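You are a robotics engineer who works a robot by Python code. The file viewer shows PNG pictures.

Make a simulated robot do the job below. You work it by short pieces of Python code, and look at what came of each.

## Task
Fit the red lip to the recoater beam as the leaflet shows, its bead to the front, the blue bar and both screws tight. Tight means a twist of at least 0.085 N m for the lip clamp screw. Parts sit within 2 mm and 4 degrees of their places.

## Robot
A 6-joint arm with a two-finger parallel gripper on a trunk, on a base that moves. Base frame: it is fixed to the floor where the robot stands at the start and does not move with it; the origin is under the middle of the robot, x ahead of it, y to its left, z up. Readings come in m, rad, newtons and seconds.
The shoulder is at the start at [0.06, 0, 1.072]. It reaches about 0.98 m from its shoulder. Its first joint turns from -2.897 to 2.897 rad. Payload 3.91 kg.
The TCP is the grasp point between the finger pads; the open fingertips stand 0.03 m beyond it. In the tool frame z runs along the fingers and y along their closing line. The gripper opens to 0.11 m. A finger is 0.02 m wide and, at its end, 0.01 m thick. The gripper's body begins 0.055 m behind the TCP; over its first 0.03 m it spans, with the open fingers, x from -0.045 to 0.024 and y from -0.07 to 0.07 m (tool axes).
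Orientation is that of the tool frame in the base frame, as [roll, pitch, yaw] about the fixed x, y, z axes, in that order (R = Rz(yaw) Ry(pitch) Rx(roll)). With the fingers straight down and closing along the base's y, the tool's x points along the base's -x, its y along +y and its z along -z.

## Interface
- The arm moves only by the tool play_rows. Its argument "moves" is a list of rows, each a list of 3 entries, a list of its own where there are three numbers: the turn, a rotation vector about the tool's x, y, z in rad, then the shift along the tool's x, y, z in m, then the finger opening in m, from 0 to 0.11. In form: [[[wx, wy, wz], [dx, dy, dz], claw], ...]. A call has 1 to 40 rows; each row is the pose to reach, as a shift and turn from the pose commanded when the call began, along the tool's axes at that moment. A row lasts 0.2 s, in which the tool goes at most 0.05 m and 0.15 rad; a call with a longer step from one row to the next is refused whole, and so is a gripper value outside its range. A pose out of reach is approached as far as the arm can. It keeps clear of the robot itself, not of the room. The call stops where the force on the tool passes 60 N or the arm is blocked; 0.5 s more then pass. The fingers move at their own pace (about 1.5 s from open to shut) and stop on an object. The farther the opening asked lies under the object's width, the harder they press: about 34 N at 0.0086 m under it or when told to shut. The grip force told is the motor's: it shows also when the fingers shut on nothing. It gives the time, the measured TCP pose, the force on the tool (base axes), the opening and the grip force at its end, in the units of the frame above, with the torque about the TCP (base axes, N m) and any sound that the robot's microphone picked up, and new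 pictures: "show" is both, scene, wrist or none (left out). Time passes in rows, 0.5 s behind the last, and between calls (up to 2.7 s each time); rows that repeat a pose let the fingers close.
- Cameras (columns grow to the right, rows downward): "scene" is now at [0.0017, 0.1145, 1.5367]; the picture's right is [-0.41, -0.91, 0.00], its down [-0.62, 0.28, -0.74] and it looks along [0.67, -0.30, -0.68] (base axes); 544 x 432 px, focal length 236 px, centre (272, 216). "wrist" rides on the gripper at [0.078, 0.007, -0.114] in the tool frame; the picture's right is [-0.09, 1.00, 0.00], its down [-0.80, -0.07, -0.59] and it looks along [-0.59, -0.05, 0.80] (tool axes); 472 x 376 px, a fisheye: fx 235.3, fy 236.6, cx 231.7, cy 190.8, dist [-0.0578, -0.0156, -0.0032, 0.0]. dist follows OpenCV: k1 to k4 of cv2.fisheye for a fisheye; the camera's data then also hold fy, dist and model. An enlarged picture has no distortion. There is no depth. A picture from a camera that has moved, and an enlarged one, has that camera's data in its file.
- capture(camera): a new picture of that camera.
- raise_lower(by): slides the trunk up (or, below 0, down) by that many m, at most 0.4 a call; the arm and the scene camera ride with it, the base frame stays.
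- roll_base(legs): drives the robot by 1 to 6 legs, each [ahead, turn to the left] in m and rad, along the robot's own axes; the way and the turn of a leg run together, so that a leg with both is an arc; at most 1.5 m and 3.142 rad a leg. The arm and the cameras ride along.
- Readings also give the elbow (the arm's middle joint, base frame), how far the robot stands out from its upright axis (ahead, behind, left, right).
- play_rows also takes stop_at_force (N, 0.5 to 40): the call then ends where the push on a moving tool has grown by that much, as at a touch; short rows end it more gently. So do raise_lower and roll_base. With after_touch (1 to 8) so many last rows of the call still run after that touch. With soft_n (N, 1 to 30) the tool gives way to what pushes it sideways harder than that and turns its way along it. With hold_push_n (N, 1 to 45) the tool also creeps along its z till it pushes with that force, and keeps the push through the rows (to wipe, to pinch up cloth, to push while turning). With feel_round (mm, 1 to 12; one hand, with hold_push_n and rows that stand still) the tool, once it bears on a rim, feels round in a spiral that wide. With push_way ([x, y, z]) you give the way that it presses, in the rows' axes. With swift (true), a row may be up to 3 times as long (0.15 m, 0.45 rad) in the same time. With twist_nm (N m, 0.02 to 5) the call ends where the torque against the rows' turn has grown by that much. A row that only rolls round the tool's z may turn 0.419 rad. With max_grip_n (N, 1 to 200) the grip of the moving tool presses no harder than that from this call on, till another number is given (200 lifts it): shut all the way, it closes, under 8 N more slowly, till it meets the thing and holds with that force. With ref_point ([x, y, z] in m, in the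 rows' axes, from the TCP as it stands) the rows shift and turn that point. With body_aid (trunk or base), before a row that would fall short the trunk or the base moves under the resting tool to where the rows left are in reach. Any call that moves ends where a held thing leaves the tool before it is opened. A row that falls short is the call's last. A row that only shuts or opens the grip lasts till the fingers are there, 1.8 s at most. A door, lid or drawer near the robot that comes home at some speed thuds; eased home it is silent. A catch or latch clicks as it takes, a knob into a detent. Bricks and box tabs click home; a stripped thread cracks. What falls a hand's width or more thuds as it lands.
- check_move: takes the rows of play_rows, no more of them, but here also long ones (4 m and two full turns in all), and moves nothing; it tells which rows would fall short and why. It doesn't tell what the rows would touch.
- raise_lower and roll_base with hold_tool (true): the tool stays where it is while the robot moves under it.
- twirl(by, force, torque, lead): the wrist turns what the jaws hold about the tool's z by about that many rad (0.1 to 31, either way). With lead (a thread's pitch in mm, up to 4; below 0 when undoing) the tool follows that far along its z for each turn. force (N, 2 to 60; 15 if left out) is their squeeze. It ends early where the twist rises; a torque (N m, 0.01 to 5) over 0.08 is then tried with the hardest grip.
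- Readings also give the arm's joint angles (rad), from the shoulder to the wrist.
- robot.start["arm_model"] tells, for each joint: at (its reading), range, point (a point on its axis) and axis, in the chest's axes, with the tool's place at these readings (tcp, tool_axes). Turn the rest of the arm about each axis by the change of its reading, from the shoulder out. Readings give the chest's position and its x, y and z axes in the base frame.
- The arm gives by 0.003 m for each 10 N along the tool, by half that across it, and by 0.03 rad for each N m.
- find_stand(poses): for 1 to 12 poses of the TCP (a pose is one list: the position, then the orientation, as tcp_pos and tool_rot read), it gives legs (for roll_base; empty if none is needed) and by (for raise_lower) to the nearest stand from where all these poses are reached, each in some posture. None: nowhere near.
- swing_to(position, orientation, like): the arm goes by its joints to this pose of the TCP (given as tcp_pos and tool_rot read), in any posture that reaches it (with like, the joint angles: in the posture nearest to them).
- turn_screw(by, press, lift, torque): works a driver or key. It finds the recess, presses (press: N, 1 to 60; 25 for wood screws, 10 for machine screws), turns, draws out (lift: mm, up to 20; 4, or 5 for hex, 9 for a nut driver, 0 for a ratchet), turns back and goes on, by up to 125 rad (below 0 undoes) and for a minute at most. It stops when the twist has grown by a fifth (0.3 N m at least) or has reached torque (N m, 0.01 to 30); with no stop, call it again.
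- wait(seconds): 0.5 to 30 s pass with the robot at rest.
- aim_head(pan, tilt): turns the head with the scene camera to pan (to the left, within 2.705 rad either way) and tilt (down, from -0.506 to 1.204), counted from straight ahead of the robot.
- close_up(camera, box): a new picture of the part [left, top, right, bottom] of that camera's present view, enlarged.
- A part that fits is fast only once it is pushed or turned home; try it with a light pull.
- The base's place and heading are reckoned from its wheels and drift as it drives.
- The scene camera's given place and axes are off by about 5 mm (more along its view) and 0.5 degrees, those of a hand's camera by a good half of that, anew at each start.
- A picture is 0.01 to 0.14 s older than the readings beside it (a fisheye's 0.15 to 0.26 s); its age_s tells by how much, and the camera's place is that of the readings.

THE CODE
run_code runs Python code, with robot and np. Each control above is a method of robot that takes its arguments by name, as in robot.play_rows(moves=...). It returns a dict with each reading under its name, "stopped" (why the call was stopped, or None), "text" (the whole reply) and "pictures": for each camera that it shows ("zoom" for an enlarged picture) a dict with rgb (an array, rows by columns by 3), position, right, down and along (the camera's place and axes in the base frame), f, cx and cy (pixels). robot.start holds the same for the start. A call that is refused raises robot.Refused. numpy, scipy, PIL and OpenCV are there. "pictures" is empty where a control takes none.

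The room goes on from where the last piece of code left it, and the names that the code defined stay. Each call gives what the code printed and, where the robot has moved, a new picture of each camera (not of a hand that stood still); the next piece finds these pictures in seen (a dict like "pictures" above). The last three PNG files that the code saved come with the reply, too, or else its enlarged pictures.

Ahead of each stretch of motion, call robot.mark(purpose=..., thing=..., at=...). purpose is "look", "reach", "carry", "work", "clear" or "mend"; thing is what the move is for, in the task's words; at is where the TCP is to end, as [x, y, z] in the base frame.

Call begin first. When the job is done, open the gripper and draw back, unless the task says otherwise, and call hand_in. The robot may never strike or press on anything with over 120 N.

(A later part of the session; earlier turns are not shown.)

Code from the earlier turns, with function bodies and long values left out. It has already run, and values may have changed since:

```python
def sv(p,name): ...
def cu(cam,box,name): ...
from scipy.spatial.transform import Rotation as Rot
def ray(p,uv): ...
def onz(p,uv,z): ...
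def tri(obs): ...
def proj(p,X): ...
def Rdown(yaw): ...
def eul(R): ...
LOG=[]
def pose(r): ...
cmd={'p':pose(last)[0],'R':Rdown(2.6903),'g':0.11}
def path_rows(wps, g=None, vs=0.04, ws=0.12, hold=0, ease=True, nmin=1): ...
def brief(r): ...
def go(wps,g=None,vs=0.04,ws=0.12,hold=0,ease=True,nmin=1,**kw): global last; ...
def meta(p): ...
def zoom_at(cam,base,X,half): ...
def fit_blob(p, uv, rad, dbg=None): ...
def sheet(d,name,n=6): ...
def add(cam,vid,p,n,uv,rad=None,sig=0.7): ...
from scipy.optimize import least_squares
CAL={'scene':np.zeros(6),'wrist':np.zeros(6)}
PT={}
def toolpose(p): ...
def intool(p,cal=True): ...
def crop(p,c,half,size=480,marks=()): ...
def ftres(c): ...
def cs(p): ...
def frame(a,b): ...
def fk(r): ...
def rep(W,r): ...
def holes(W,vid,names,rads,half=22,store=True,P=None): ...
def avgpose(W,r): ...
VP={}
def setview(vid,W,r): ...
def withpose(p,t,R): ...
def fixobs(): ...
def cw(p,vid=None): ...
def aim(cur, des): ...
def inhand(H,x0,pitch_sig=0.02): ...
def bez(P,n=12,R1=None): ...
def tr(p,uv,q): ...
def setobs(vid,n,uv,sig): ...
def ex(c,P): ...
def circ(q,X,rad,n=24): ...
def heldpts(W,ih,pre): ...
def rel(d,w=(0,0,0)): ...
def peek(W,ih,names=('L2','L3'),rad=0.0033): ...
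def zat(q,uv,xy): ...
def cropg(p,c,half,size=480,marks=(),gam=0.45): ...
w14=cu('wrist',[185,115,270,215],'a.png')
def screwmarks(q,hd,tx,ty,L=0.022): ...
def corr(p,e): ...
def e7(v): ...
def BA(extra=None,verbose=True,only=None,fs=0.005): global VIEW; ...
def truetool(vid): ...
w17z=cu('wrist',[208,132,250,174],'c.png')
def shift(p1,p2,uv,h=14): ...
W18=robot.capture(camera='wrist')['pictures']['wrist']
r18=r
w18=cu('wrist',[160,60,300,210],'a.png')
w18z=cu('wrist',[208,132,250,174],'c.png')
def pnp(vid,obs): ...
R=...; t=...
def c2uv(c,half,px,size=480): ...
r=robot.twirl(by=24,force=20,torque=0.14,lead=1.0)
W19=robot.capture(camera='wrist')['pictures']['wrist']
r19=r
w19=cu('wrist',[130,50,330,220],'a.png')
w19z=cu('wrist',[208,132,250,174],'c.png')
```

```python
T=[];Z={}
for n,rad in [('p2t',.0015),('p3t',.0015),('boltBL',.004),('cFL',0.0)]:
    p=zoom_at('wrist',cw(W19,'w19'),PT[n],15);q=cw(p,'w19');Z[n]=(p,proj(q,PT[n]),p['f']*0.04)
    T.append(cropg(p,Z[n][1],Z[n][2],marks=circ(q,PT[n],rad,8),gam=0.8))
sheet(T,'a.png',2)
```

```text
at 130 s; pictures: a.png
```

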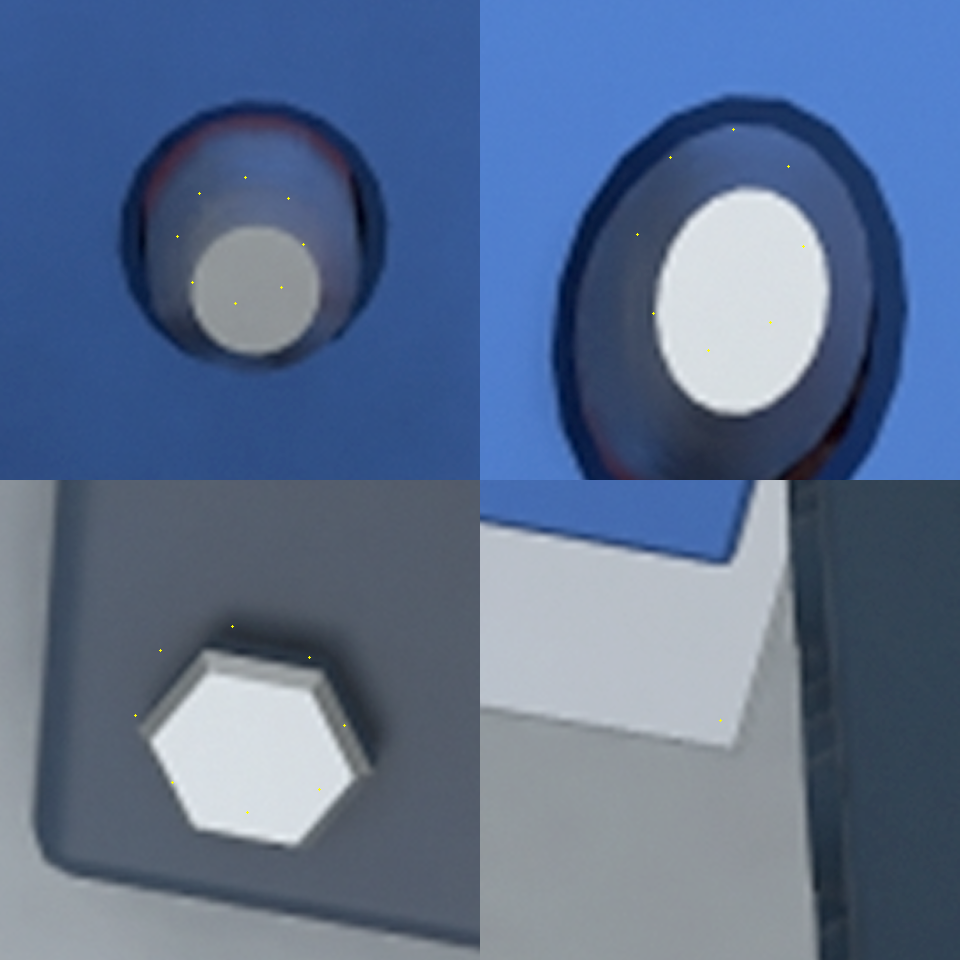

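```python
for n,px in [('p2t',(256,290)),('p3t',(262.5,301)),('boltBL',(253,278)),('cFL',(251,267))]:
    p,c,h=Z[n];add('wrist','w19',p,n,c2uv(c,h,px),sig=p['f']*0.0007)
for n,uv in [('boltL',(95,128.3)),('boltBL',(365,106.5)),('cFL',(160.5,191.5)),('cBL',(323,179)),('p2t',(245,435.5))]: add('wrist','w18',w18,n,uv,sig=0.8)
fixobs();s=BA(ex,only=['B1','h1','h4','p2t','p3t','sc1','sc2'])
print('head',zat(cw(w19z,'w19'),c2uv((240,270),110,(240.5,325)),PT['h1']))
print('w18',zat(cw(w18z,'w18'),c2uv((240,270),110,(232,346)),PT['h1']),'w17',zat(cw(w17z,'w17'),c2uv((240,270),110,(236,342)),PT['h1']))
t,R=truetool('w19');print(t,R.T@(PT['h1']+[0,0,0.018]-t))
```

```text
cost 113.4853841415892 dof 205 max 3.513932066578943
scene [ 0.0001  0.0004 -0.0059  0.0027 -0.0054  0.0015  0.0002] +- [0.0019 0.0022 0.0026 0.0025 0.0022 0.0019 0.0036]
wrist [ 0.0014  0.0003 -0.0002  0.0015  0.0003  0.0008  0.0006] +- [0.0002 0.0003 0.0005 0.0013 0.0013 0.0013 0.0025]
s1 [ 0.     -0.0001 -0.0001  0.0001 -0.      0.0002  0.    ]
s13 [ 0.0001  0.      0.      0.0001  0.     -0.0003  0.    ]
s15 [-0.      0.0001  0.     -0.0003 -0.0001  0.      0.    ]
s5 [-0.     -0.0001  0.0001  0.0002 -0.      0.0001  0.    ]
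w1 [ 0.0008 -0.      0.0006 -0.0002  0.0003  0.0006  0.    ]
w10 [-0.0003  0.0005 -0.0006  0.0001 -0.0001 -0.0002  0.    ]
w13 [-0.      0.     -0.0002 -0.      0.     -0.0001  0.    ]
w14 [-0.0002  0.      0.0002 -0.     -0.     -0.      0.    ]
w15 [ 0.0002  0.0021 -0.0019 -0.0007  0.0001  0.0002  0.    ]
w16 [-0.0001 -0.0004  0.0002  0.0002  0.     -0.0001  0.    ]
w17 [ 0.0006 -0.0006  0.0008 -0.0001  0.0003 -0.      0.    ]
w18 [-0.0003 -0.0007  0.0008  0.0001 -0.0004  0.0002  0.    ]
w19 [-0.0003 -0.0006 -0.0002  0.0004 -0.     -0.      0.    ]
w2 [ 0.0004 -0.0002 -0.0001  0.0001 -0.0001  0.0007  0.    ]
w3 [-0.0013 -0.     -0.0008 -0.0001 -0.0008 -0.0004  0.    ]
w4 [ 0.0001  0.0002  0.0001  0.      0.0003 -0.0004  0.    ]
w5 [-0.001  -0.0001  0.0007 -0.0002 -0.0003 -0.0003  0.    ]
w6 [ 0.0009  0.0002 -0.0003  0.0002  0.0003  0.0001  0.    ]
w9 [ 0.     -0.0004  0.0006  0.0005 -0.     -0.      0.    ]
B1 [ 0.668  -0.2066  0.9217] +- [0.0002 0.0003 0.0006]
h1 [ 0.6677 -0.2061  0.9105] +- [0.0002 0.0002 0.0005]
h4 [ 0.6492 -0.3289  0.9105] +- [0.0003 0.0003 0.0005]
p2t [ 0.6629 -0.2378  0.9263] +- [0.0002 0.0002 0.0004]
p3t [ 0.654  -0.2973  0.9263] +- [0.0002 0.0003 0.0004]
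sc1 [ 0.694  -0.5037  0.8708] +- [0.0004 0.0006 0.0008]
sc2 [ 0.6875 -0.5472  0.8708] +- [0.0004 0.0007 0.0008]
res w5 cBL [-1.513  0.608]
res w15 p2t [-0.0087  2.1196]
head [ 0.6677 -0.2061  0.9282]
w18 [ 0.6677 -0.2061  0.9311] w17 [ 0.6677 -0.2061  0.9327]
[ 0.6679 -0.207   0.9538] [-0.0009  0.0001  0.0253]
at 130 s; pictures: none, as the robot has not moved
```

```python
t,R=VP['w19'];cmd.update(p=t.copy(),R=Rdown(-1.423),g=0.0166)
tg=PT['sc2']+[0.0003,0.0006,0.0252];Rt=Rdown(1.42-np.pi)
robot.mark(purpose='reach',thing='second lip clamp screw',at=tg.tolist())
p=cmd['p']
r=go(bez([p+[0,0,0.05],p+[0,-0.03,0.06],tg+[0,0.03,0.11],tg+[0,0,0.07],tg+[0,0,0.015]],n=20,R1=Rt)+[(tg,Rt)],g=0.022,vs=0.033,hold=2)
W20=robot.capture(camera='wrist')['pictures']['wrist'];rep(W20,r);r20=r;setview('w20',W20,r20)
w20=cu('wrist',[185,115,270,215],'a.png');w20z=cu('wrist',[208,132,250,174],'c.png');s20=cu('scene',[210,228,266,272],'b.png')
q=cw(w20z,'w20');sheet([cropg(w20z,(240,270),110,marks=circ(q,PT['sc2'],0.005))],'c.png',1)
print([proj(cw(w20,'w20'),PT[n]) for n in ('sc2','kBL','kFL')])
```

```text
t 133.8 tcp [0.6878, -0.5478, 0.8958] rot [3.142, -0.003, -1.719] F [0.5, -0.7, 0.3] M [0.0, 0.0, 0.0] w 0.0224 gf 0.1 q [0.368, 0.967, 0.0, 1.171, -0.002, 1.004, -2.241] stopped None
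  > mean force: [0.31, -0.26, -0.09]
  > joints allow a turn about the tool's z of: [5.236, -0.698]
  cmd [ 0.6878 -0.5466  0.896 ] rows 17
cam  [ 0.6889 -0.5473  0.8959] [-3.1416 -0.0015 -1.7173]
fk   [ 0.6869 -0.5464  0.895 ] [ 3.14   -0.001  -1.7189]
read [ 0.6878 -0.5478  0.8958] [ 3.142 -0.003 -1.719]
cmd  [ 0.6878 -0.5466  0.896 ] [-3.1416  0.     -1.7216]
[array([248.3016, 228.6209]), array([201.7009, 490.6119]), array([356.7621, 480.2172])]
at 134 s; pictures: scene, wrist, a.png, b.png, c.png
```

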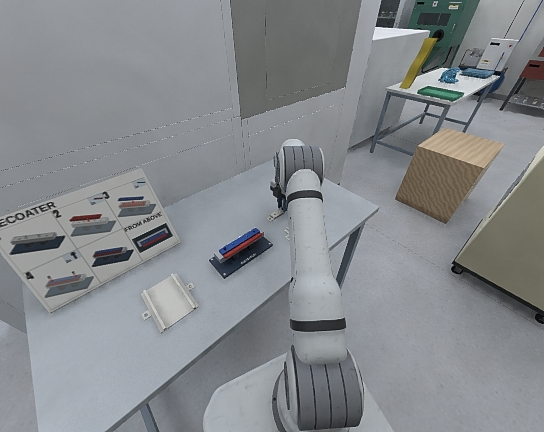

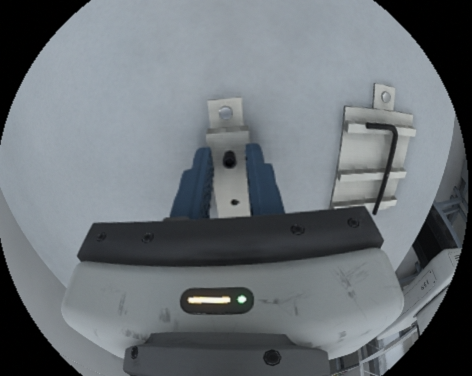

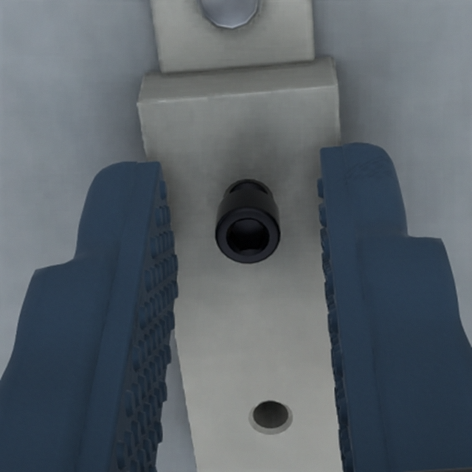

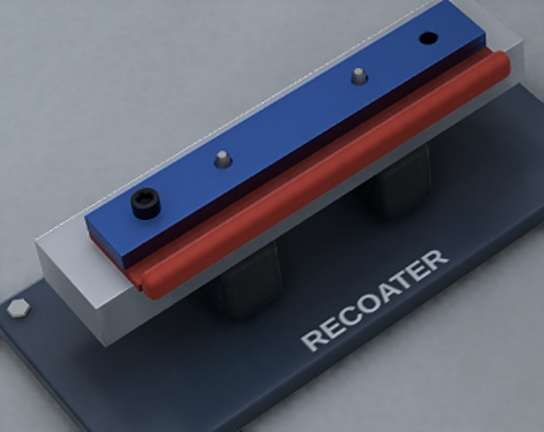

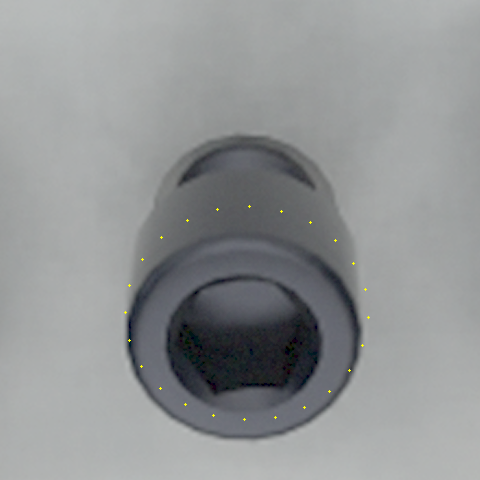

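```python
def fitblock(p,obs):
    q=intool(p)
    def f(x):
        Rz=Rot.from_rotvec([0,0,x[3]]).as_matrix()
        return np.ravel([proj(q,x[:3]+Rz@np.array(X))-uv for X,uv in obs])
    s=least_squares(f,[0,0,0.025,0],x_scale=1e-3);print(s.x,s.fun);return s.x
fitblock(w14,[((0,0,0),(248.5,223.5)),((-.044,0,0),(272.5,446.5)),((.018,.0149,.0106),(339.5,71.5)),((.018,-.0149,.0106),(137.5,90))])
x=fitblock(w20,[((0,0,0),(247.5,235.5)),((-.044,0,.0106),(270.5,417.5)),((.018,.0149,.0106),(339,84.5)),((.018,-.0149,.0106),(136.3,103))])
```

```text
[0.0006 0.0006 0.0251 0.0013] [ 0.3659  0.1124  0.155   0.0039 -0.3272  0.4405 -0.1644 -0.5597]
[-0.001   0.0003  0.0244  0.0024] [ 0.3511  0.3803  0.2645  0.3014 -0.93    0.3733  0.3756 -0.9996]
at 134 s; pictures: none, as the robot has not moved
```

```python
r=go([rel([-0.001,0.0003,-0.0009])],g=0.0,max_grip_n=20,hold=1)
assert 0.007<r['gripper_width']<0.0115
hole4=PT['h4']+[0,0,0.012]
robot.mark(purpose='carry',thing='second lip clamp screw',at=[hole4[0],hole4[1],0.958])
p=cmd['p'];tg=np.r_[hole4[:2],0.975]+[0,0.0006,0]
r=go([(p+[0,0,0.018],None)]+[(a+np.array([0,0,0.018])*(1-t)**5,b) for (a,b),t in zip(bez([p+[0,0,0.11],p+[0,0.02,0.135],tg+[0,-0.03,0.035],tg+[0,0,0.03],tg+[0,0,0.005]],n=20),np.linspace(0,1,21)[1:])]+[(tg,None)],vs=0.03,hold=2)
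W21=robot.capture(camera='wrist')['pictures']['wrist'];rep(W21,r);r21=r;setview('w21',W21,r21)
w21=cu('wrist',[160,50,300,200],'a.png');w21z=cu('wrist',[208,132,250,174],'c.png');s21=cu('scene',[232,212,276,247],'b.png')
print([proj(cw(w21,'w21'),PT[n]) for n in ('boltR','p3t')],proj(cw(w21z,'w21'),hole4))
```

```text
t 134.8 tcp [0.6883, -0.5459, 0.8978] rot [3.142, -0.003, -1.718] F [-0.2, 0.3, 1.1] M [-0.06, -0.02, 0.0] w 0.009 gf 20.9 q [0.365, 0.96, 0.0, 1.178, -0.002, 1.002, -2.239] stopped None
  > joints allow a turn about the tool's z of: [5.236, -0.698]
  cmd [ 0.6877 -0.5456  0.8969] rows 2
t 137.8 tcp [0.651, -0.3284, 0.9741] rot [3.142, -0.003, -1.718] F [-0.5, 0.2, -0.2] M [0.04, -0.01, 0.02] w 0.0089 gf 21.0 q [0.126, 0.483, 0.0, 1.852, -0.003, 0.806, -1.998] stopped None
  > mean force: [-0.26, -0.19, -0.2]
  > joints allow a turn about the tool's z of: [4.887, -0.873]
  cmd [ 0.6492 -0.3283  0.975 ] rows 15
cam  [ 0.6516 -0.329   0.9746] [ 3.1411 -0.0018 -1.7167]
fk   [ 0.6501 -0.3273  0.9739] [ 3.1411 -0.0022 -1.7189]
read [ 0.651  -0.3284  0.9741] [ 3.142 -0.003 -1.718]
cmd  [ 0.6492 -0.3283  0.975 ] [-3.1416  0.     -1.7216]
[array([351.8836, 127.3859]), array([250.3759, 420.8344])] [255.463 166.832]
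at 138 s; pictures: scene, wrist, a.png, c.png, b.png
```

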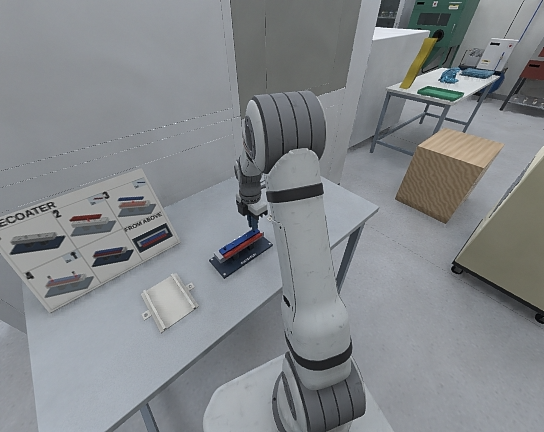

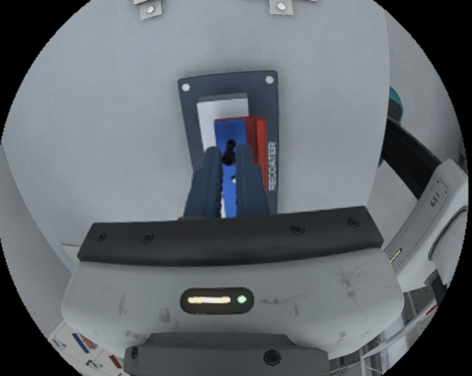

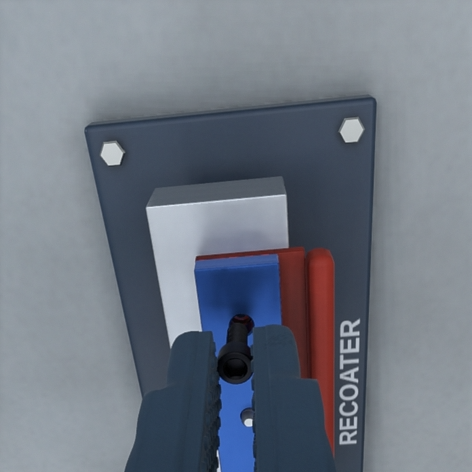

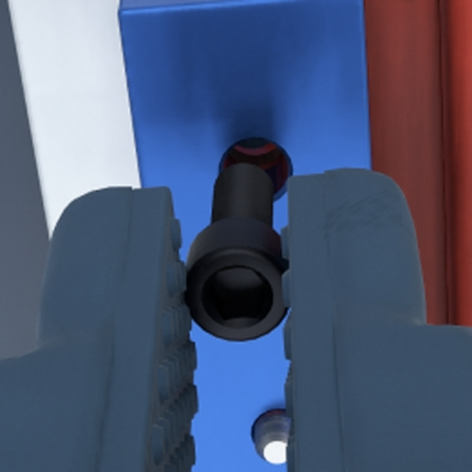

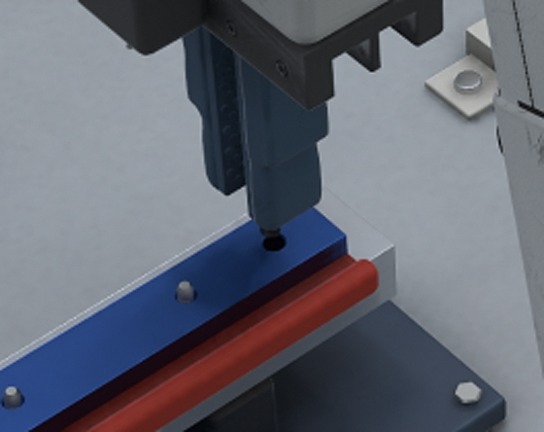

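```python
cbeam,yaw_beam=frame('h1','h4');RBm=Rdown(yaw_beam)
def mir(X): a=RBm.T@(X-cbeam);a[0]*=-1;return cbeam+RBm@a
PT['mBoltF']=mir(PT['boltL']);PT['mBoltB']=mir(PT['boltBL']);PT['cFR']=mir(PT['cFL']);PT['cBR']=mir(PT['cBL'])
t,R=pnp('w21',[(w21,'mBoltF',(352,130.5)),(w21,'mBoltB',(112,153.5)),(w21,'cFR',(287,194.5)),(w21,'cBR',(145.5,207.5)),(w21z,'p3t',(276.5,452))])
print(t,R.T@(hole4-t),R.T@(PT['h4']-t))
q=intool(w21z);zh=(R.T@(hole4-t))[2]
Hh=onz(q,(255.5,172),zh);print('hole',Hh)
hd=onz(q,(237,296),0.0256);print('head',hd)
for z in (0.046,0.047,0.048): print('tip',onz(q,(243.5,191),z))
sheet([cropg(w21z,(240,240),135,size=600,marks=screwmarks(q,hd,0,0.02)+circ(q,Hh,0.0039)),cropg(s21,(272,235),35,size=600,marks=circ(cs(s21),hole4,0.0039,12)+circ(cs(s21),t+R@(hd+[0,0.0004,0.0214]),0.003,12))],'a.png',2)
```

```text
pnp [ 0.0004 -0.0005  0.0002 -0.0001  0.0002 -0.0015] 12.019007829900964
[ 0.6505 -0.3285  0.9738] [0.0004 0.0012 0.0513] [0.0004 0.0013 0.0633]
hole [0.0003 0.0016 0.0513]
head [ 0.0004 -0.0001  0.0256]
tip [0.0009 0.0004 0.046 ]
tip [0.0004 0.0004 0.047 ]
tip [-0.0001  0.0003  0.048 ]
at 138 s; pictures: a.png
```

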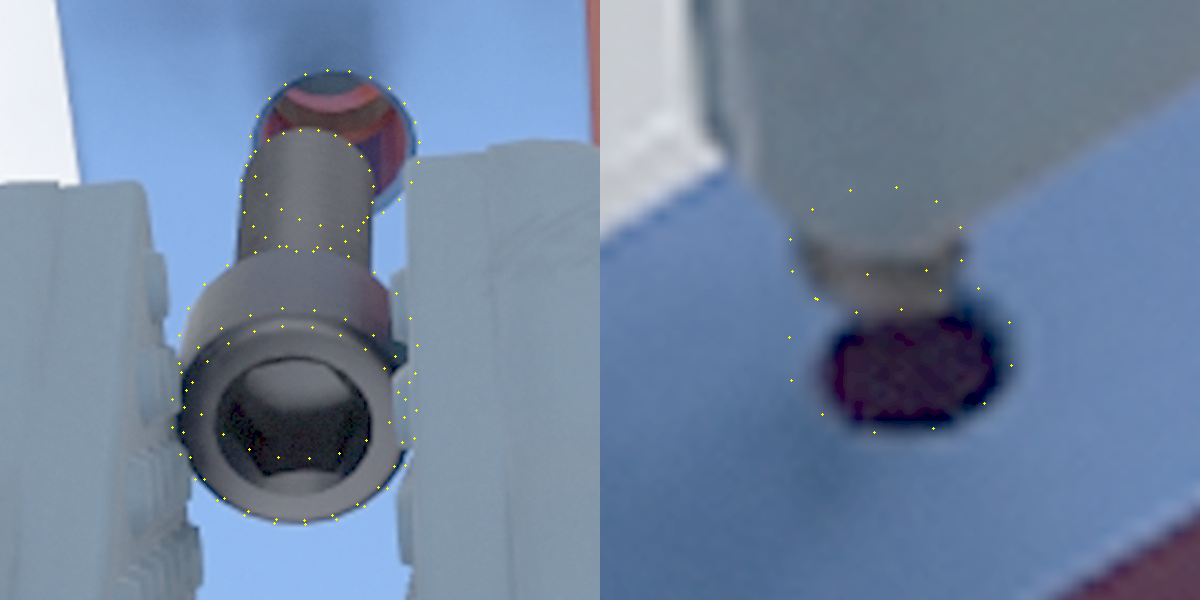

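```python
r=go([rel([0,0.0012,0.0015]),rel([0.0001,0.0014,0.0165])],vs=0.0015,stop_at_force=6,hold=2)
W22=robot.capture(camera='wrist')['pictures']['wrist'];rep(W22,r);r22=r;setview('w22',W22,r22)
w22=cu('wrist',[160,60,300,210],'a.png');w22z=cu('wrist',[208,132,250,174],'c.png');s22=cu('scene',[232,212,276,247],'b.png')
sheet([cropg(w22z,(240,270),110)],'c.png',1)
print([proj(cw(w22,'w22'),PT[n]) for n in ('mBoltB','mBoltF','cBR','cFR','p3t')])
```

```text
t 141.2 tcp [0.6493, -0.3302, 0.9588] rot [-3.137, -0.004, -1.716] F [3.7, -0.4, 1.7] M [0.01, -0.11, 0.05] w 0.0089 gf 20.7 q [0.129, 0.504, 0.0, 1.868, 0.0, 0.766, -2.004] stopped None
  > mean force: [3.65, 0.27, 0.93]
  > joints allow a turn about the tool's z of: [4.887, -0.873]
  cmd [ 0.6478 -0.3282  0.9585] rows 16
cam  [ 0.6491 -0.3283  0.9589] [-3.1395 -0.0021 -1.7164]
fk   [ 0.6479 -0.3298  0.9577] [-3.1389 -0.0015 -1.718 ]
read [ 0.6493 -0.3302  0.9588] [-3.137 -0.004 -1.716]
cmd  [ 0.6478 -0.3282  0.9585] [-3.1416  0.     -1.7216]
[array([ 94.7964, 128.9502]), array([357.6914, 103.7111]), array([129.3976, 191.3447]), array([285.2798, 177.3568]), array([245.2757, 425.7079])]
at 141 s; pictures: scene, wrist, a.png, b.png, c.png
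```

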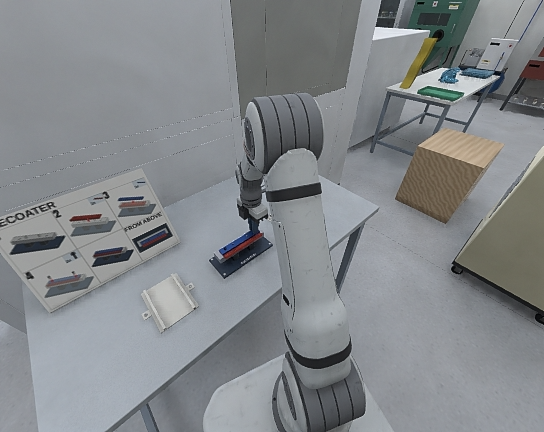

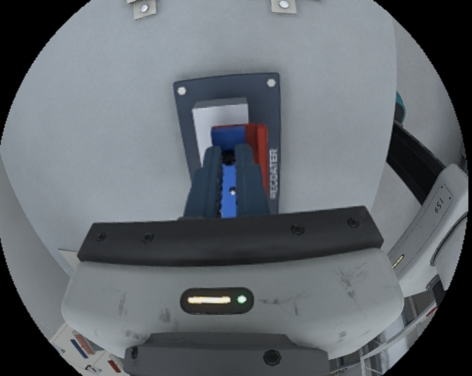

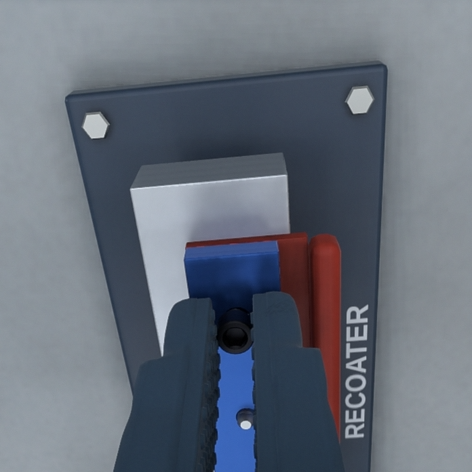

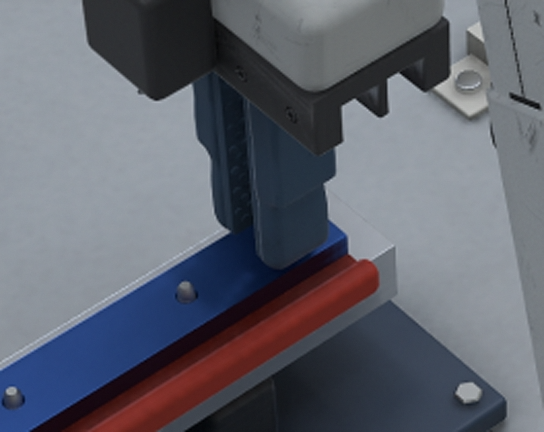

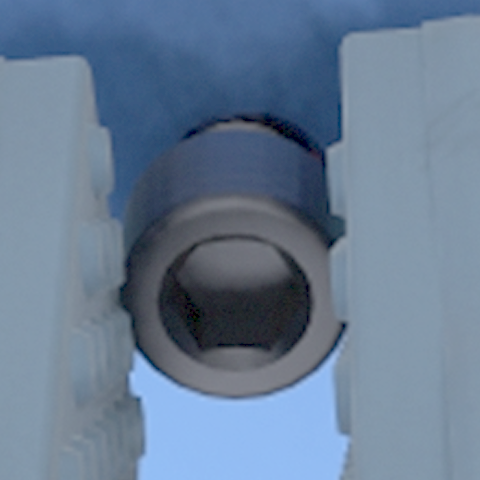

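```python
t,R=pnp('w22',[(w22,'mBoltF',(359.7,100)),(w22,'mBoltB',(95.5,125.3)),(w22,'cFR',(287,174)),(w22,'cBR',(130,188)),(w22,'p3t',(245.8,424.5))])
print(t,R.T@(hole4-t),R.T@(PT['h4']-t))
uv=c2uv((240,270),110,(235,302));print(zat(cw(w22z,'w22'),uv,PT['h4']),onz(intool(w22z),uv,0.0256))
```

```text
pnp [-0.0003  0.0004  0.0011 -0.0003 -0.0001 -0.0003] 3.3002375576490115
[ 0.6494 -0.3285  0.958 ] [0.0003 0.0002 0.0355] [0.0003 0.0003 0.0475]
[ 0.6495 -0.329   0.9328] [ 0.0002 -0.      0.0256]
at 141 s; pictures: none, as the robot has not moved
```

```python
robot.mark(purpose='work',thing='second lip clamp screw',at=[0.6492,-0.3289,0.954])
r=go([(np.array([0.6488,-0.3284,0.9584]),None)])
r=robot.twirl(by=31,force=20,torque=0.14,lead=1.0);last=r;brief(r)
W23=robot.capture(camera='wrist')['pictures']['wrist'];rep(W23,r);r23=r;setview('w23',W23,r23)
w23=cu('wrist',[130,50,330,220],'a.png');w23z=cu('wrist',[208,132,250,174],'c.png');s23=cu('scene',[232,212,276,247],'b.png')
sheet([cropg(w23z,(240,270),110,marks=circ(cw(w23z,'w23'),PT['h4']+[0,0,0.018],0.0045))],'c.png',1)
print([proj(cw(w23,'w23'),PT[n]) for n in ('mBoltB','mBoltF','cBR','cFR','p3t','p2t')])
```

```text
t 141.6 tcp [0.6493, -0.3302, 0.9588] rot [-3.139, -0.004, -1.716] F [0.4, 0.1, 0.9] M [-0.01, -0.05, 0.02] w 0.0089 gf 21.0 q [0.127, 0.504, 0.0, 1.866, 0.0, 0.768, -2.002] stopped None
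  > joints allow a turn about the tool's z of: [4.887, -0.873]
  cmd [ 0.6488 -0.3284  0.9584] rows 1
t 207.6 tcp [0.6493, -0.3284, 0.954] rot [3.141, 0.003, -2.827] F [0.3, 0.3, 0.2] M [0.0, -0.02, 0.0] w 0.0166 gf 0.1 q [0.129, 0.515, 0.0, 1.866, 0.003, 0.759, -0.897] stopped it turns too hard, or the strokes slip, at about 0.12 N m
  > mean force: [0.17, 0.36, 0.65]
  > fingers rolled: 27.0
  > strokes: 12
  > stopped: it turns too hard, or the strokes slip, at about 0.12 N m
cam  [ 0.6501 -0.3302  0.9532] [-3.1412  0.0028 -2.824 ]
fk   [ 0.6487 -0.33    0.9529] [ 3.1415  0.0025 -2.8272]
read [ 0.6493 -0.3284  0.954 ] [ 3.141  0.003 -2.827]
cmd  [ 0.6488 -0.3284  0.9584] [-3.1416  0.     -1.7216]
[array([143.0542, 296.6474]), array([188.5481, 134.4936]), array([145.2666, 320.0199]), array([171.1089, 232.5752]), array([314.1515, 342.7732]), array([441.0239, 386.5703])]
at 208 s; pictures: scene, wrist, a.png, b.png, c.png
```

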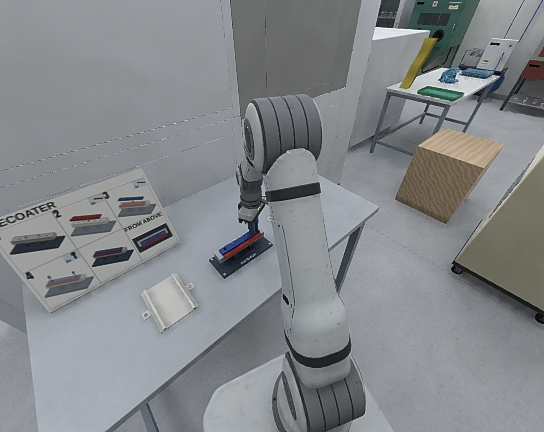

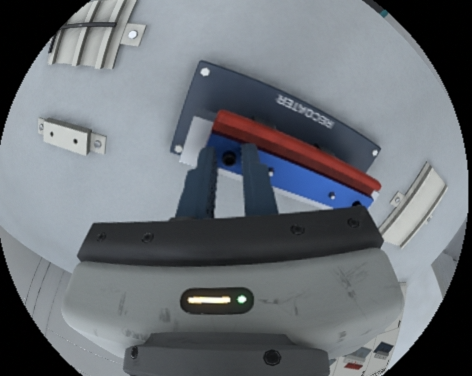

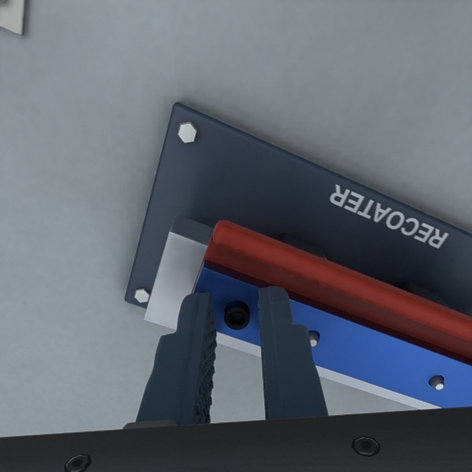

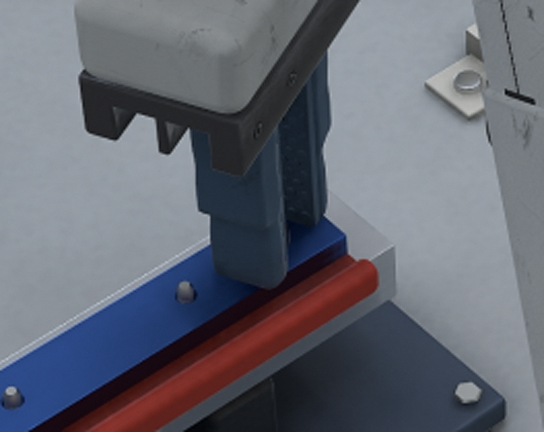

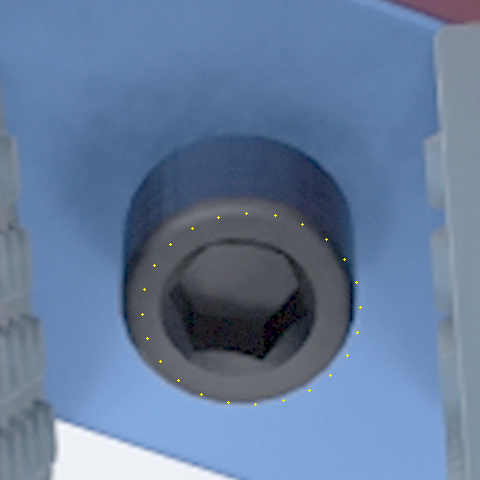

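```python
t,R=pnp('w23',[(w23,'mBoltF',(187.3,132.5)),(w23,'mBoltB',(141.7,296.3)),(w23,'cFR',(170,231.5)),(w23,'cBR',(143.5,319.5)),(w23,'p3t',(313,342.5)),(w23,'p2t',(439.5,386))])
print(t,R.T@(PT['h4']+[0,0,0.018]-t))
uv=c2uv((240,270),110,(238,306));print(zat(cw(w23z,'w23'),uv,PT['h4']))
print(r['text'])
print(np.std([x[1]['moment'][2] for x in LOG]),np.mean([x[1]['moment'][2] for x in LOG]))
```

```text
pnp [ 0.0005  0.0002  0.0004 -0.0002  0.0003 -0.0002] 3.3955251561973077
[ 0.6497 -0.3289  0.9533] [0.0005 0.0001 0.0248]
[ 0.6492 -0.3289  0.9287]
t: 207.6
tcp_pos: [0.6493, -0.3284, 0.954]
tool_rot: [3.141, 0.003, -2.827]
ft_force: [0.3, 0.3, 0.2]
mean force: [0.17, 0.36, 0.65]
moment: [0.0, -0.02, 0.0]
gripper_width: 0.0166
grip_force: 0.1
joint angles: [0.129, 0.515, 0.0, 1.866, 0.003, 0.759, -0.897]
elbow: [0.4102, -0.1746, 1.4026]
trunk travel left (down, up): [-0.497, 0.113]
robot x, y, heading: [0.1668, -0.0208, -0.456]
stands out: [0.625, 0.26, 0.263, 0.263]
chest position: [0.1659, -0.023, 1.0703]
chest axes: [[0.8998, -0.4362, -0.0001], [0.4362, 0.8998, 0.0], [0.0001, 0.0, 1.0]]
head pan, tilt: [-0.426, 0.742]
fingers rolled: 27.0
strokes: 12
stopped: it turns too hard, or the strokes slip, at about 0.12 N m
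0.020176733920929234 -0.000769230769230769
at 208 s; pictures: none, as the robot has not moved
```

```python
cmd.update(p=np.array([0.6492,-0.3288,0.954]),R=Rdown(-2.827),g=0.0166)
robot.mark(purpose='work',thing='second lip clamp screw',at=cmd['p'].tolist())
rows=[[[0,0,0],[0.0003,0,0],0.0]]*2+[[[0,0,0.03*k],[0.0003,0,0],0.0] for k in range(1,17)]
r=robot.play_rows(moves=rows,max_grip_n=200,twist_nm=0.15);last=r;brief(r)
w24z=cu('wrist',[208,132,250,174],'c.png');sheet([cropg(w23z,(240,290),80),cropg(w24z,(240,290),80)],'c.png',2)
```

```text
t 210.6 tcp [0.6492, -0.3283, 0.954] rot [3.14, 0.005, -2.933] F [-1.5, 0.2, 1.1] M [0.04, -0.03, -0.03] w 0.0087 gf 33.8 q [0.131, 0.515, 0.0, 1.866, 0.007, 0.759, -0.794] stopped stopped in row 7: the torque grew by the amount asked; the commanded pose is now the measured one
  > joints allow a turn about the tool's z of: [3.665, -2.094]
  > stopped in row 7: the torque grew by the amount asked; the commanded pose is now the measured one
at 211 s; pictures: scene, wrist, c.png
```

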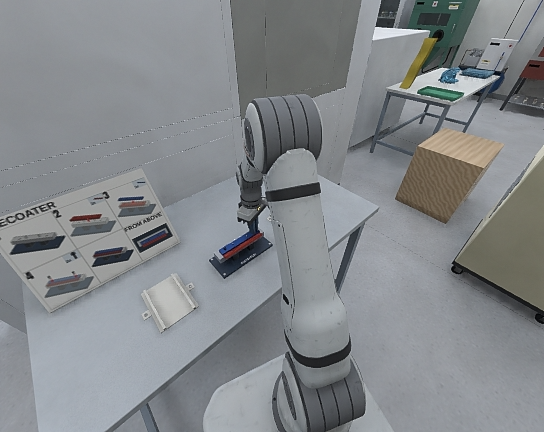

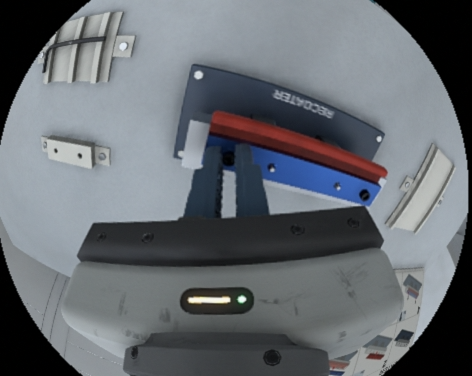

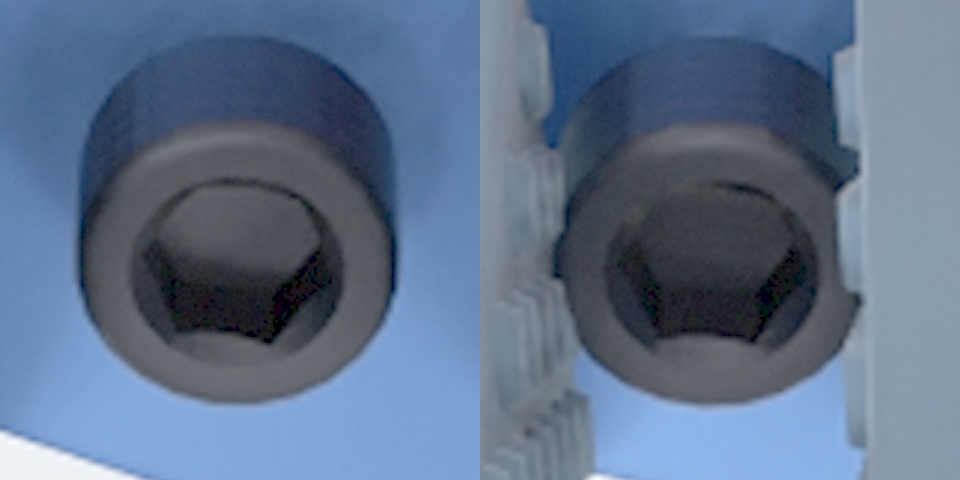

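```python
cmd.update(p=np.array([0.6492,-0.3288,0.954]),R=Rdown(-2.933),g=0.0)
robot.mark(purpose='clear',thing='second lip clamp screw',at=[0.6492,-0.3288,0.97])
r=go([(cmd['p'],None)],g=0.02)
tg=np.r_[PT['h1'][:2],0.9542];p=cmd['p']
robot.mark(purpose='reach',thing='first lip clamp screw',at=tg.tolist())
r=go([(p+[0,0,0.014],None),(p+[0.001,0.008,0.024],None),(p+[0.004,0.025,0.029],None),(tg+[-0.004,-0.025,0.029],None),(tg+[-0.001,-0.007,0.024],None),(tg+[0,0,0.015],None),(tg,None)],vs=0.016,hold=1)
W25=robot.capture(camera='wrist')['pictures']['wrist'];rep(W25,r);r25=r;setview('w25',W25,r25)
w25z=cu('wrist',[208,132,250,174],'c.png');sheet([cropg(w23z,(240,290),100),cropg(w25z,(240,290),100)],'c.png',2)
```

```text
t 211.1 tcp [0.6493, -0.3283, 0.954] rot [3.14, 0.005, -2.933] F [0.0, -0.1, 0.2] M [-0.01, -0.04, -0.01] w 0.0197 gf 0.1 q [0.129, 0.515, 0.0, 1.866, 0.007, 0.759, -0.794] stopped None
  > mean force: [-0.38, 0.46, 0.89]
  > joints allow a turn about the tool's z of: [3.665, -2.094]
  cmd [ 0.6492 -0.3288  0.954 ] rows 1
t 214.0 tcp [0.6693, -0.2066, 0.9541] rot [3.139, 0.005, -2.933] F [0.1, -0.2, 0.4] M [0.03, 0.06, 0.03] w 0.0198 gf 0.0 q [-0.11, 0.443, 0.0, 1.991, 0.007, 0.705, -0.553] stopped None
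  > joints allow a turn about the tool's z of: [3.491, -2.443]
  cmd [ 0.6677 -0.2061  0.9542] rows 14
cam  [ 0.6689 -0.2058  0.954 ] [ 3.1392  0.0035 -2.9311]
fk   [ 0.6681 -0.2075  0.9538] [ 3.139   0.0043 -2.9353]
read [ 0.6693 -0.2066  0.9541] [ 3.139  0.005 -2.933]
cmd  [ 0.6677 -0.2061  0.9542] [-3.1416  0.     -2.933 ]
at 214 s; pictures: scene, wrist, c.png
```

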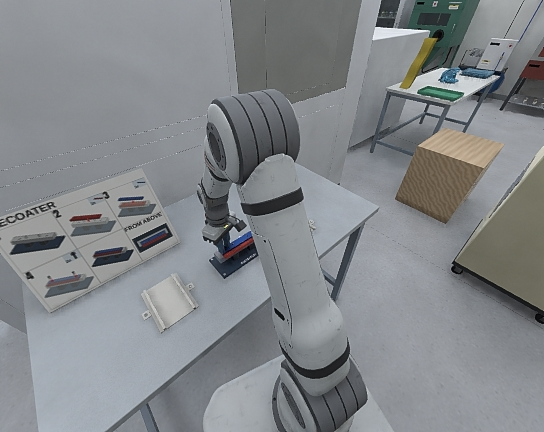

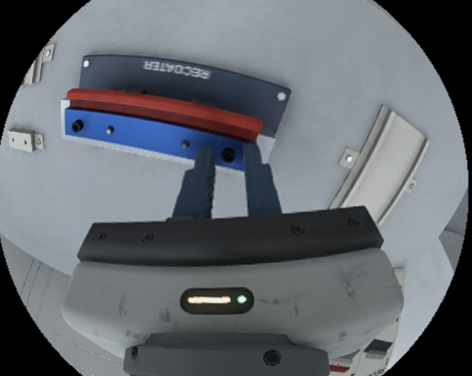

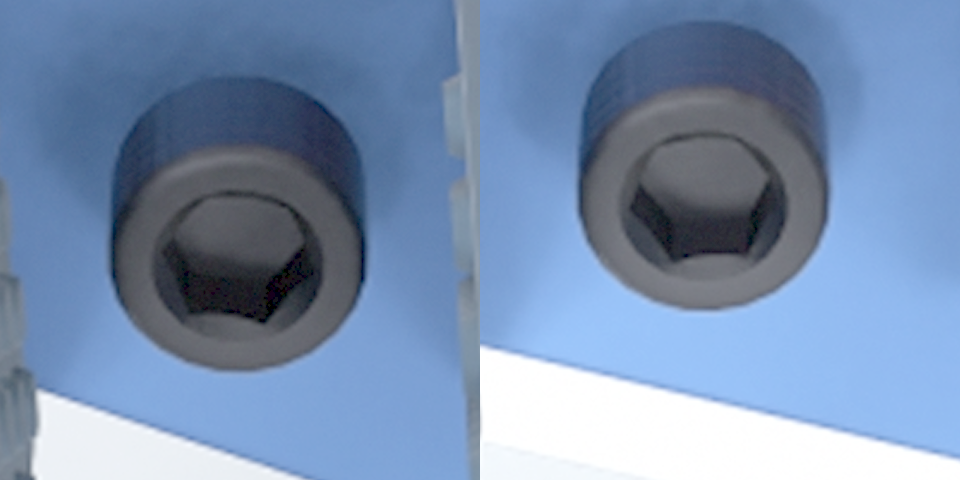

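```python
T=[];Z={}
for n,rad in [('p2t',.0015),('p3t',.0015),('boltL',.004),('mBoltF',0.004)]:
    p=zoom_at('wrist',cw(W25,'w25'),PT[n],15);q=cw(p,'w25');Z[n]=(p,proj(q,PT[n]),p['f']*0.05)
    T.append(cropg(p,Z[n][1],Z[n][2],marks=circ(q,PT[n],rad,8),gam=0.8))
sheet(T,'a.png',2)
```

```text
at 214 s; pictures: a.png
```

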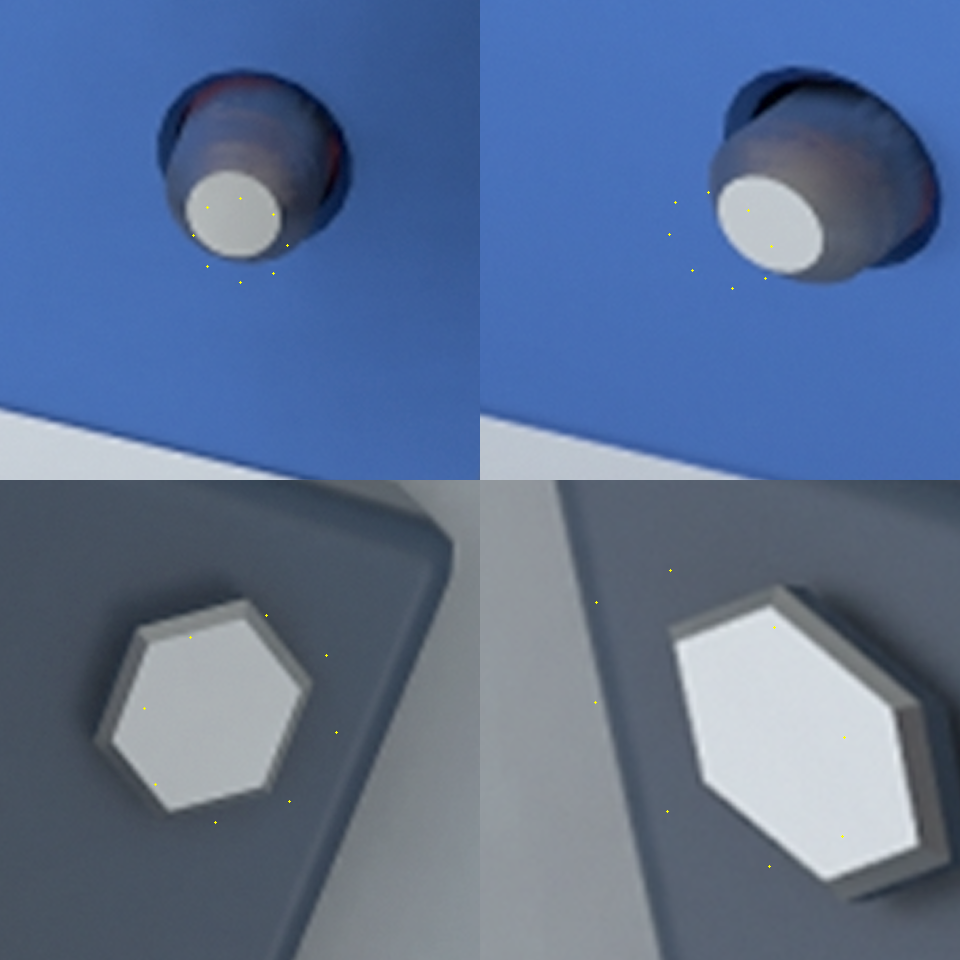

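```python
t,R=pnp('w25',[(Z[n][0],n,c2uv(Z[n][1],Z[n][2],px)) for n,px in [('p2t',(233,214)),('p3t',(290,224)),('boltL',(207,235)),('mBoltF',(317,262))]])
hh=R.T@(PT['h1']+[0,0,0.018]-t);print(t,hh)
uv=c2uv((240,290),100,(224,204));print(zat(cw(w25z,'w25'),uv,PT['h1']));hh=onz(intool(w25z),uv,hh[2]);print(hh)
d=[float(np.clip(hh[0]-0.0002,-.002,.002)),float(np.clip(hh[1],-.002,.002)),float(np.clip(hh[2]-0.0255,-0.001,0.0015))];print(d)
robot.mark(purpose='work',thing='first lip clamp screw',at=(cmd['p']+cmd['R']@d).tolist())
rows=[[[0,0,0],d,0.0]]*3+[[[0,0,0.03*k],d,0.0] for k in range(1,17)]
r=robot.play_rows(moves=rows,twist_nm=0.15);last=r;brief(r)
w26z=cu('wrist',[208,132,250,174],'c.png');sheet([cropg(w25z,(235,270),80),cropg(w26z,(240,290),80)],'c.png',2)
```

```text
pnp [ 0.001   0.0013 -0.0035 -0.0015 -0.0013 -0.0012] 40.37183159775418
[ 0.6679 -0.2059  0.9576] [ 0.0004 -0.0002  0.0292]
[ 0.6677 -0.2063  0.9281]
[ 0.0007 -0.0004  0.0292]
[0.0004596180204646862, -0.0004260451993377441, 0.0015]
t 216.4 tcp [0.6684, -0.2063, 0.9544] rot [3.137, 0.002, -3.036] F [0.2, -1.1, 0.2] M [-0.02, -0.05, -0.01] w 0.0087 gf 34.4 q [-0.108, 0.443, 0.0, 1.993, 0.01, 0.703, -0.456] stopped stopped in row 8: the torque grew by the amount asked; the commanded pose is now the measured one
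  > joints allow a turn about the tool's z of: [3.491, -2.443]
  > stopped in row 8: the torque grew by the amount asked; the commanded pose is now the measured one
at 216 s; pictures: scene, wrist, c.png
```

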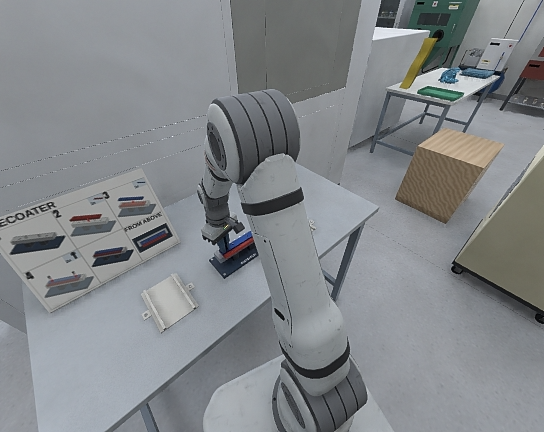

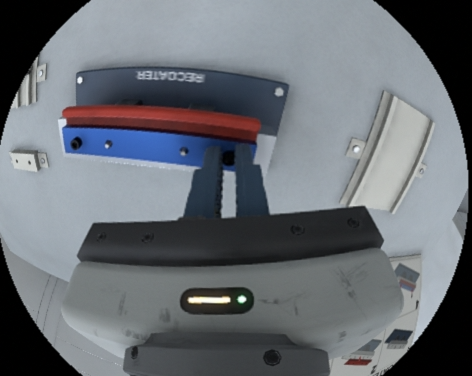

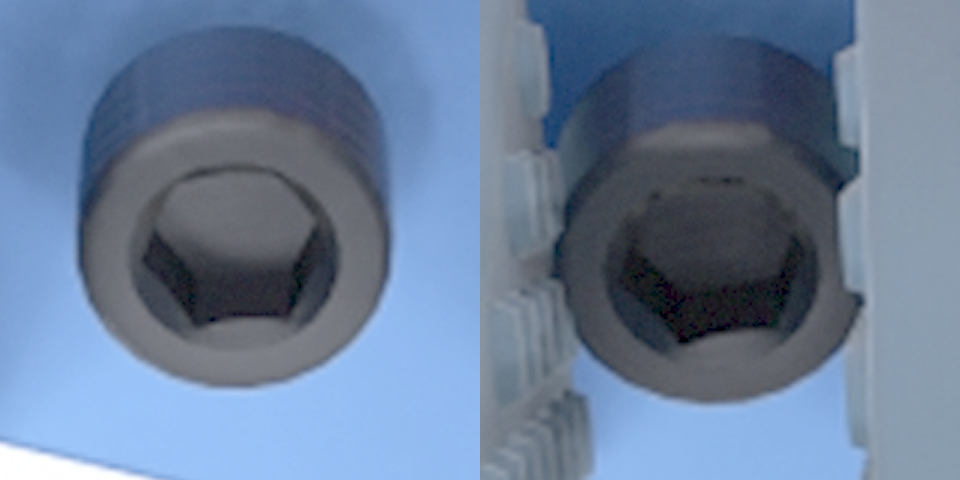

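```python
cmd.update(p=np.array([0.668,-0.2062,0.954]),R=Rdown(-3.036),g=0.0)
p=cmd['p'];tg=np.array([0.56,-0.33,1.10])
robot.mark(purpose='clear',thing='recoater beam',at=tg.tolist())
r=go([(p,None)],g=0.022)
r=go([(p+[0,0,0.02],None)]+[(a+np.array([0,0,0.02])*(1-t)**2,b) for (a,b),t in zip(bez([p+[0,0,0.13],tg],n=12),np.linspace(0,1,13)[1:])],vs=0.035,hold=2)
f1=cu('scene',[208,222,276,278],'a.png')
Wf=robot.capture(camera='wrist')['pictures']['wrist'];f2=zoom_at('wrist',cw(Wf),cbeam,70);sv(f2,'b.png')
```

```text
t 217.2 tcp [0.6685, -0.2061, 0.9544] rot [3.137, 0.002, -3.034] F [0.0, 1.5, 0.1] M [0.04, 0.02, -0.01] w 0.022 gf 0.0 q [-0.108, 0.443, 0.0, 1.993, 0.01, 0.705, -0.456] stopped None
  > mean force: [-0.31, 0.5, 0.61]
  > joints allow a turn about the tool's z of: [3.491, -2.443]
  cmd [ 0.668  -0.2062  0.954 ] rows 1
t 219.8 tcp [0.5579, -0.3313, 1.0988] rot [3.137, 0.004, -3.034] F [0.3, 0.2, 0.4] M [0.0, 0.03, 0.0] w 0.022 gf 0.0 q [0.25, 0.166, 0.0, 1.941, 0.009, 1.035, -0.813] stopped None
  > mean force: [0.11, -0.35, 0.11]
  > joints allow a turn about the tool's z of: [3.84, -2.094]
  cmd [ 0.56 -0.33  1.1 ] rows 12
at 220 s; pictures: scene, wrist, a.png, b.png
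```

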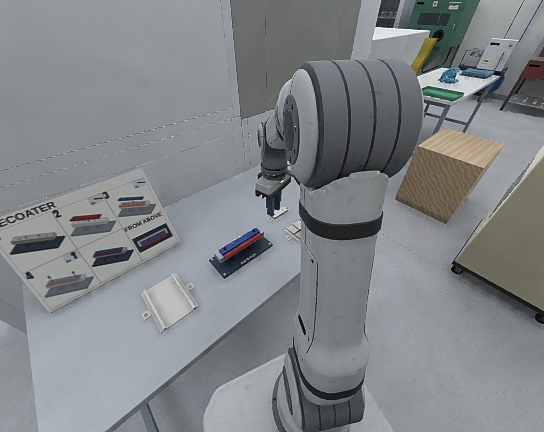

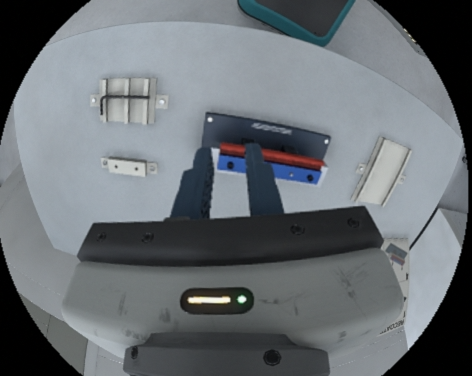

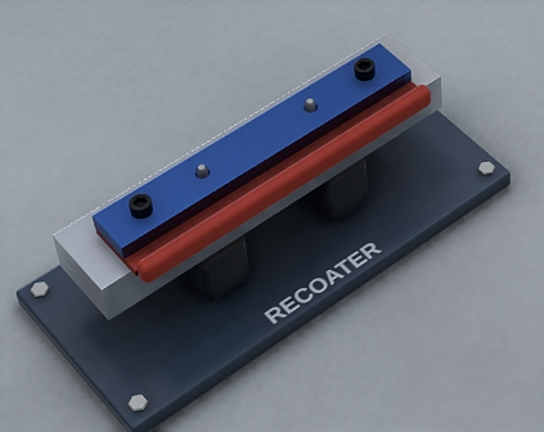

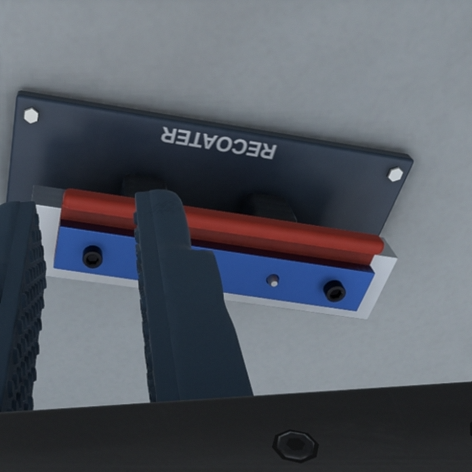

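Request:
hand_in()

```text
Handed in.
```

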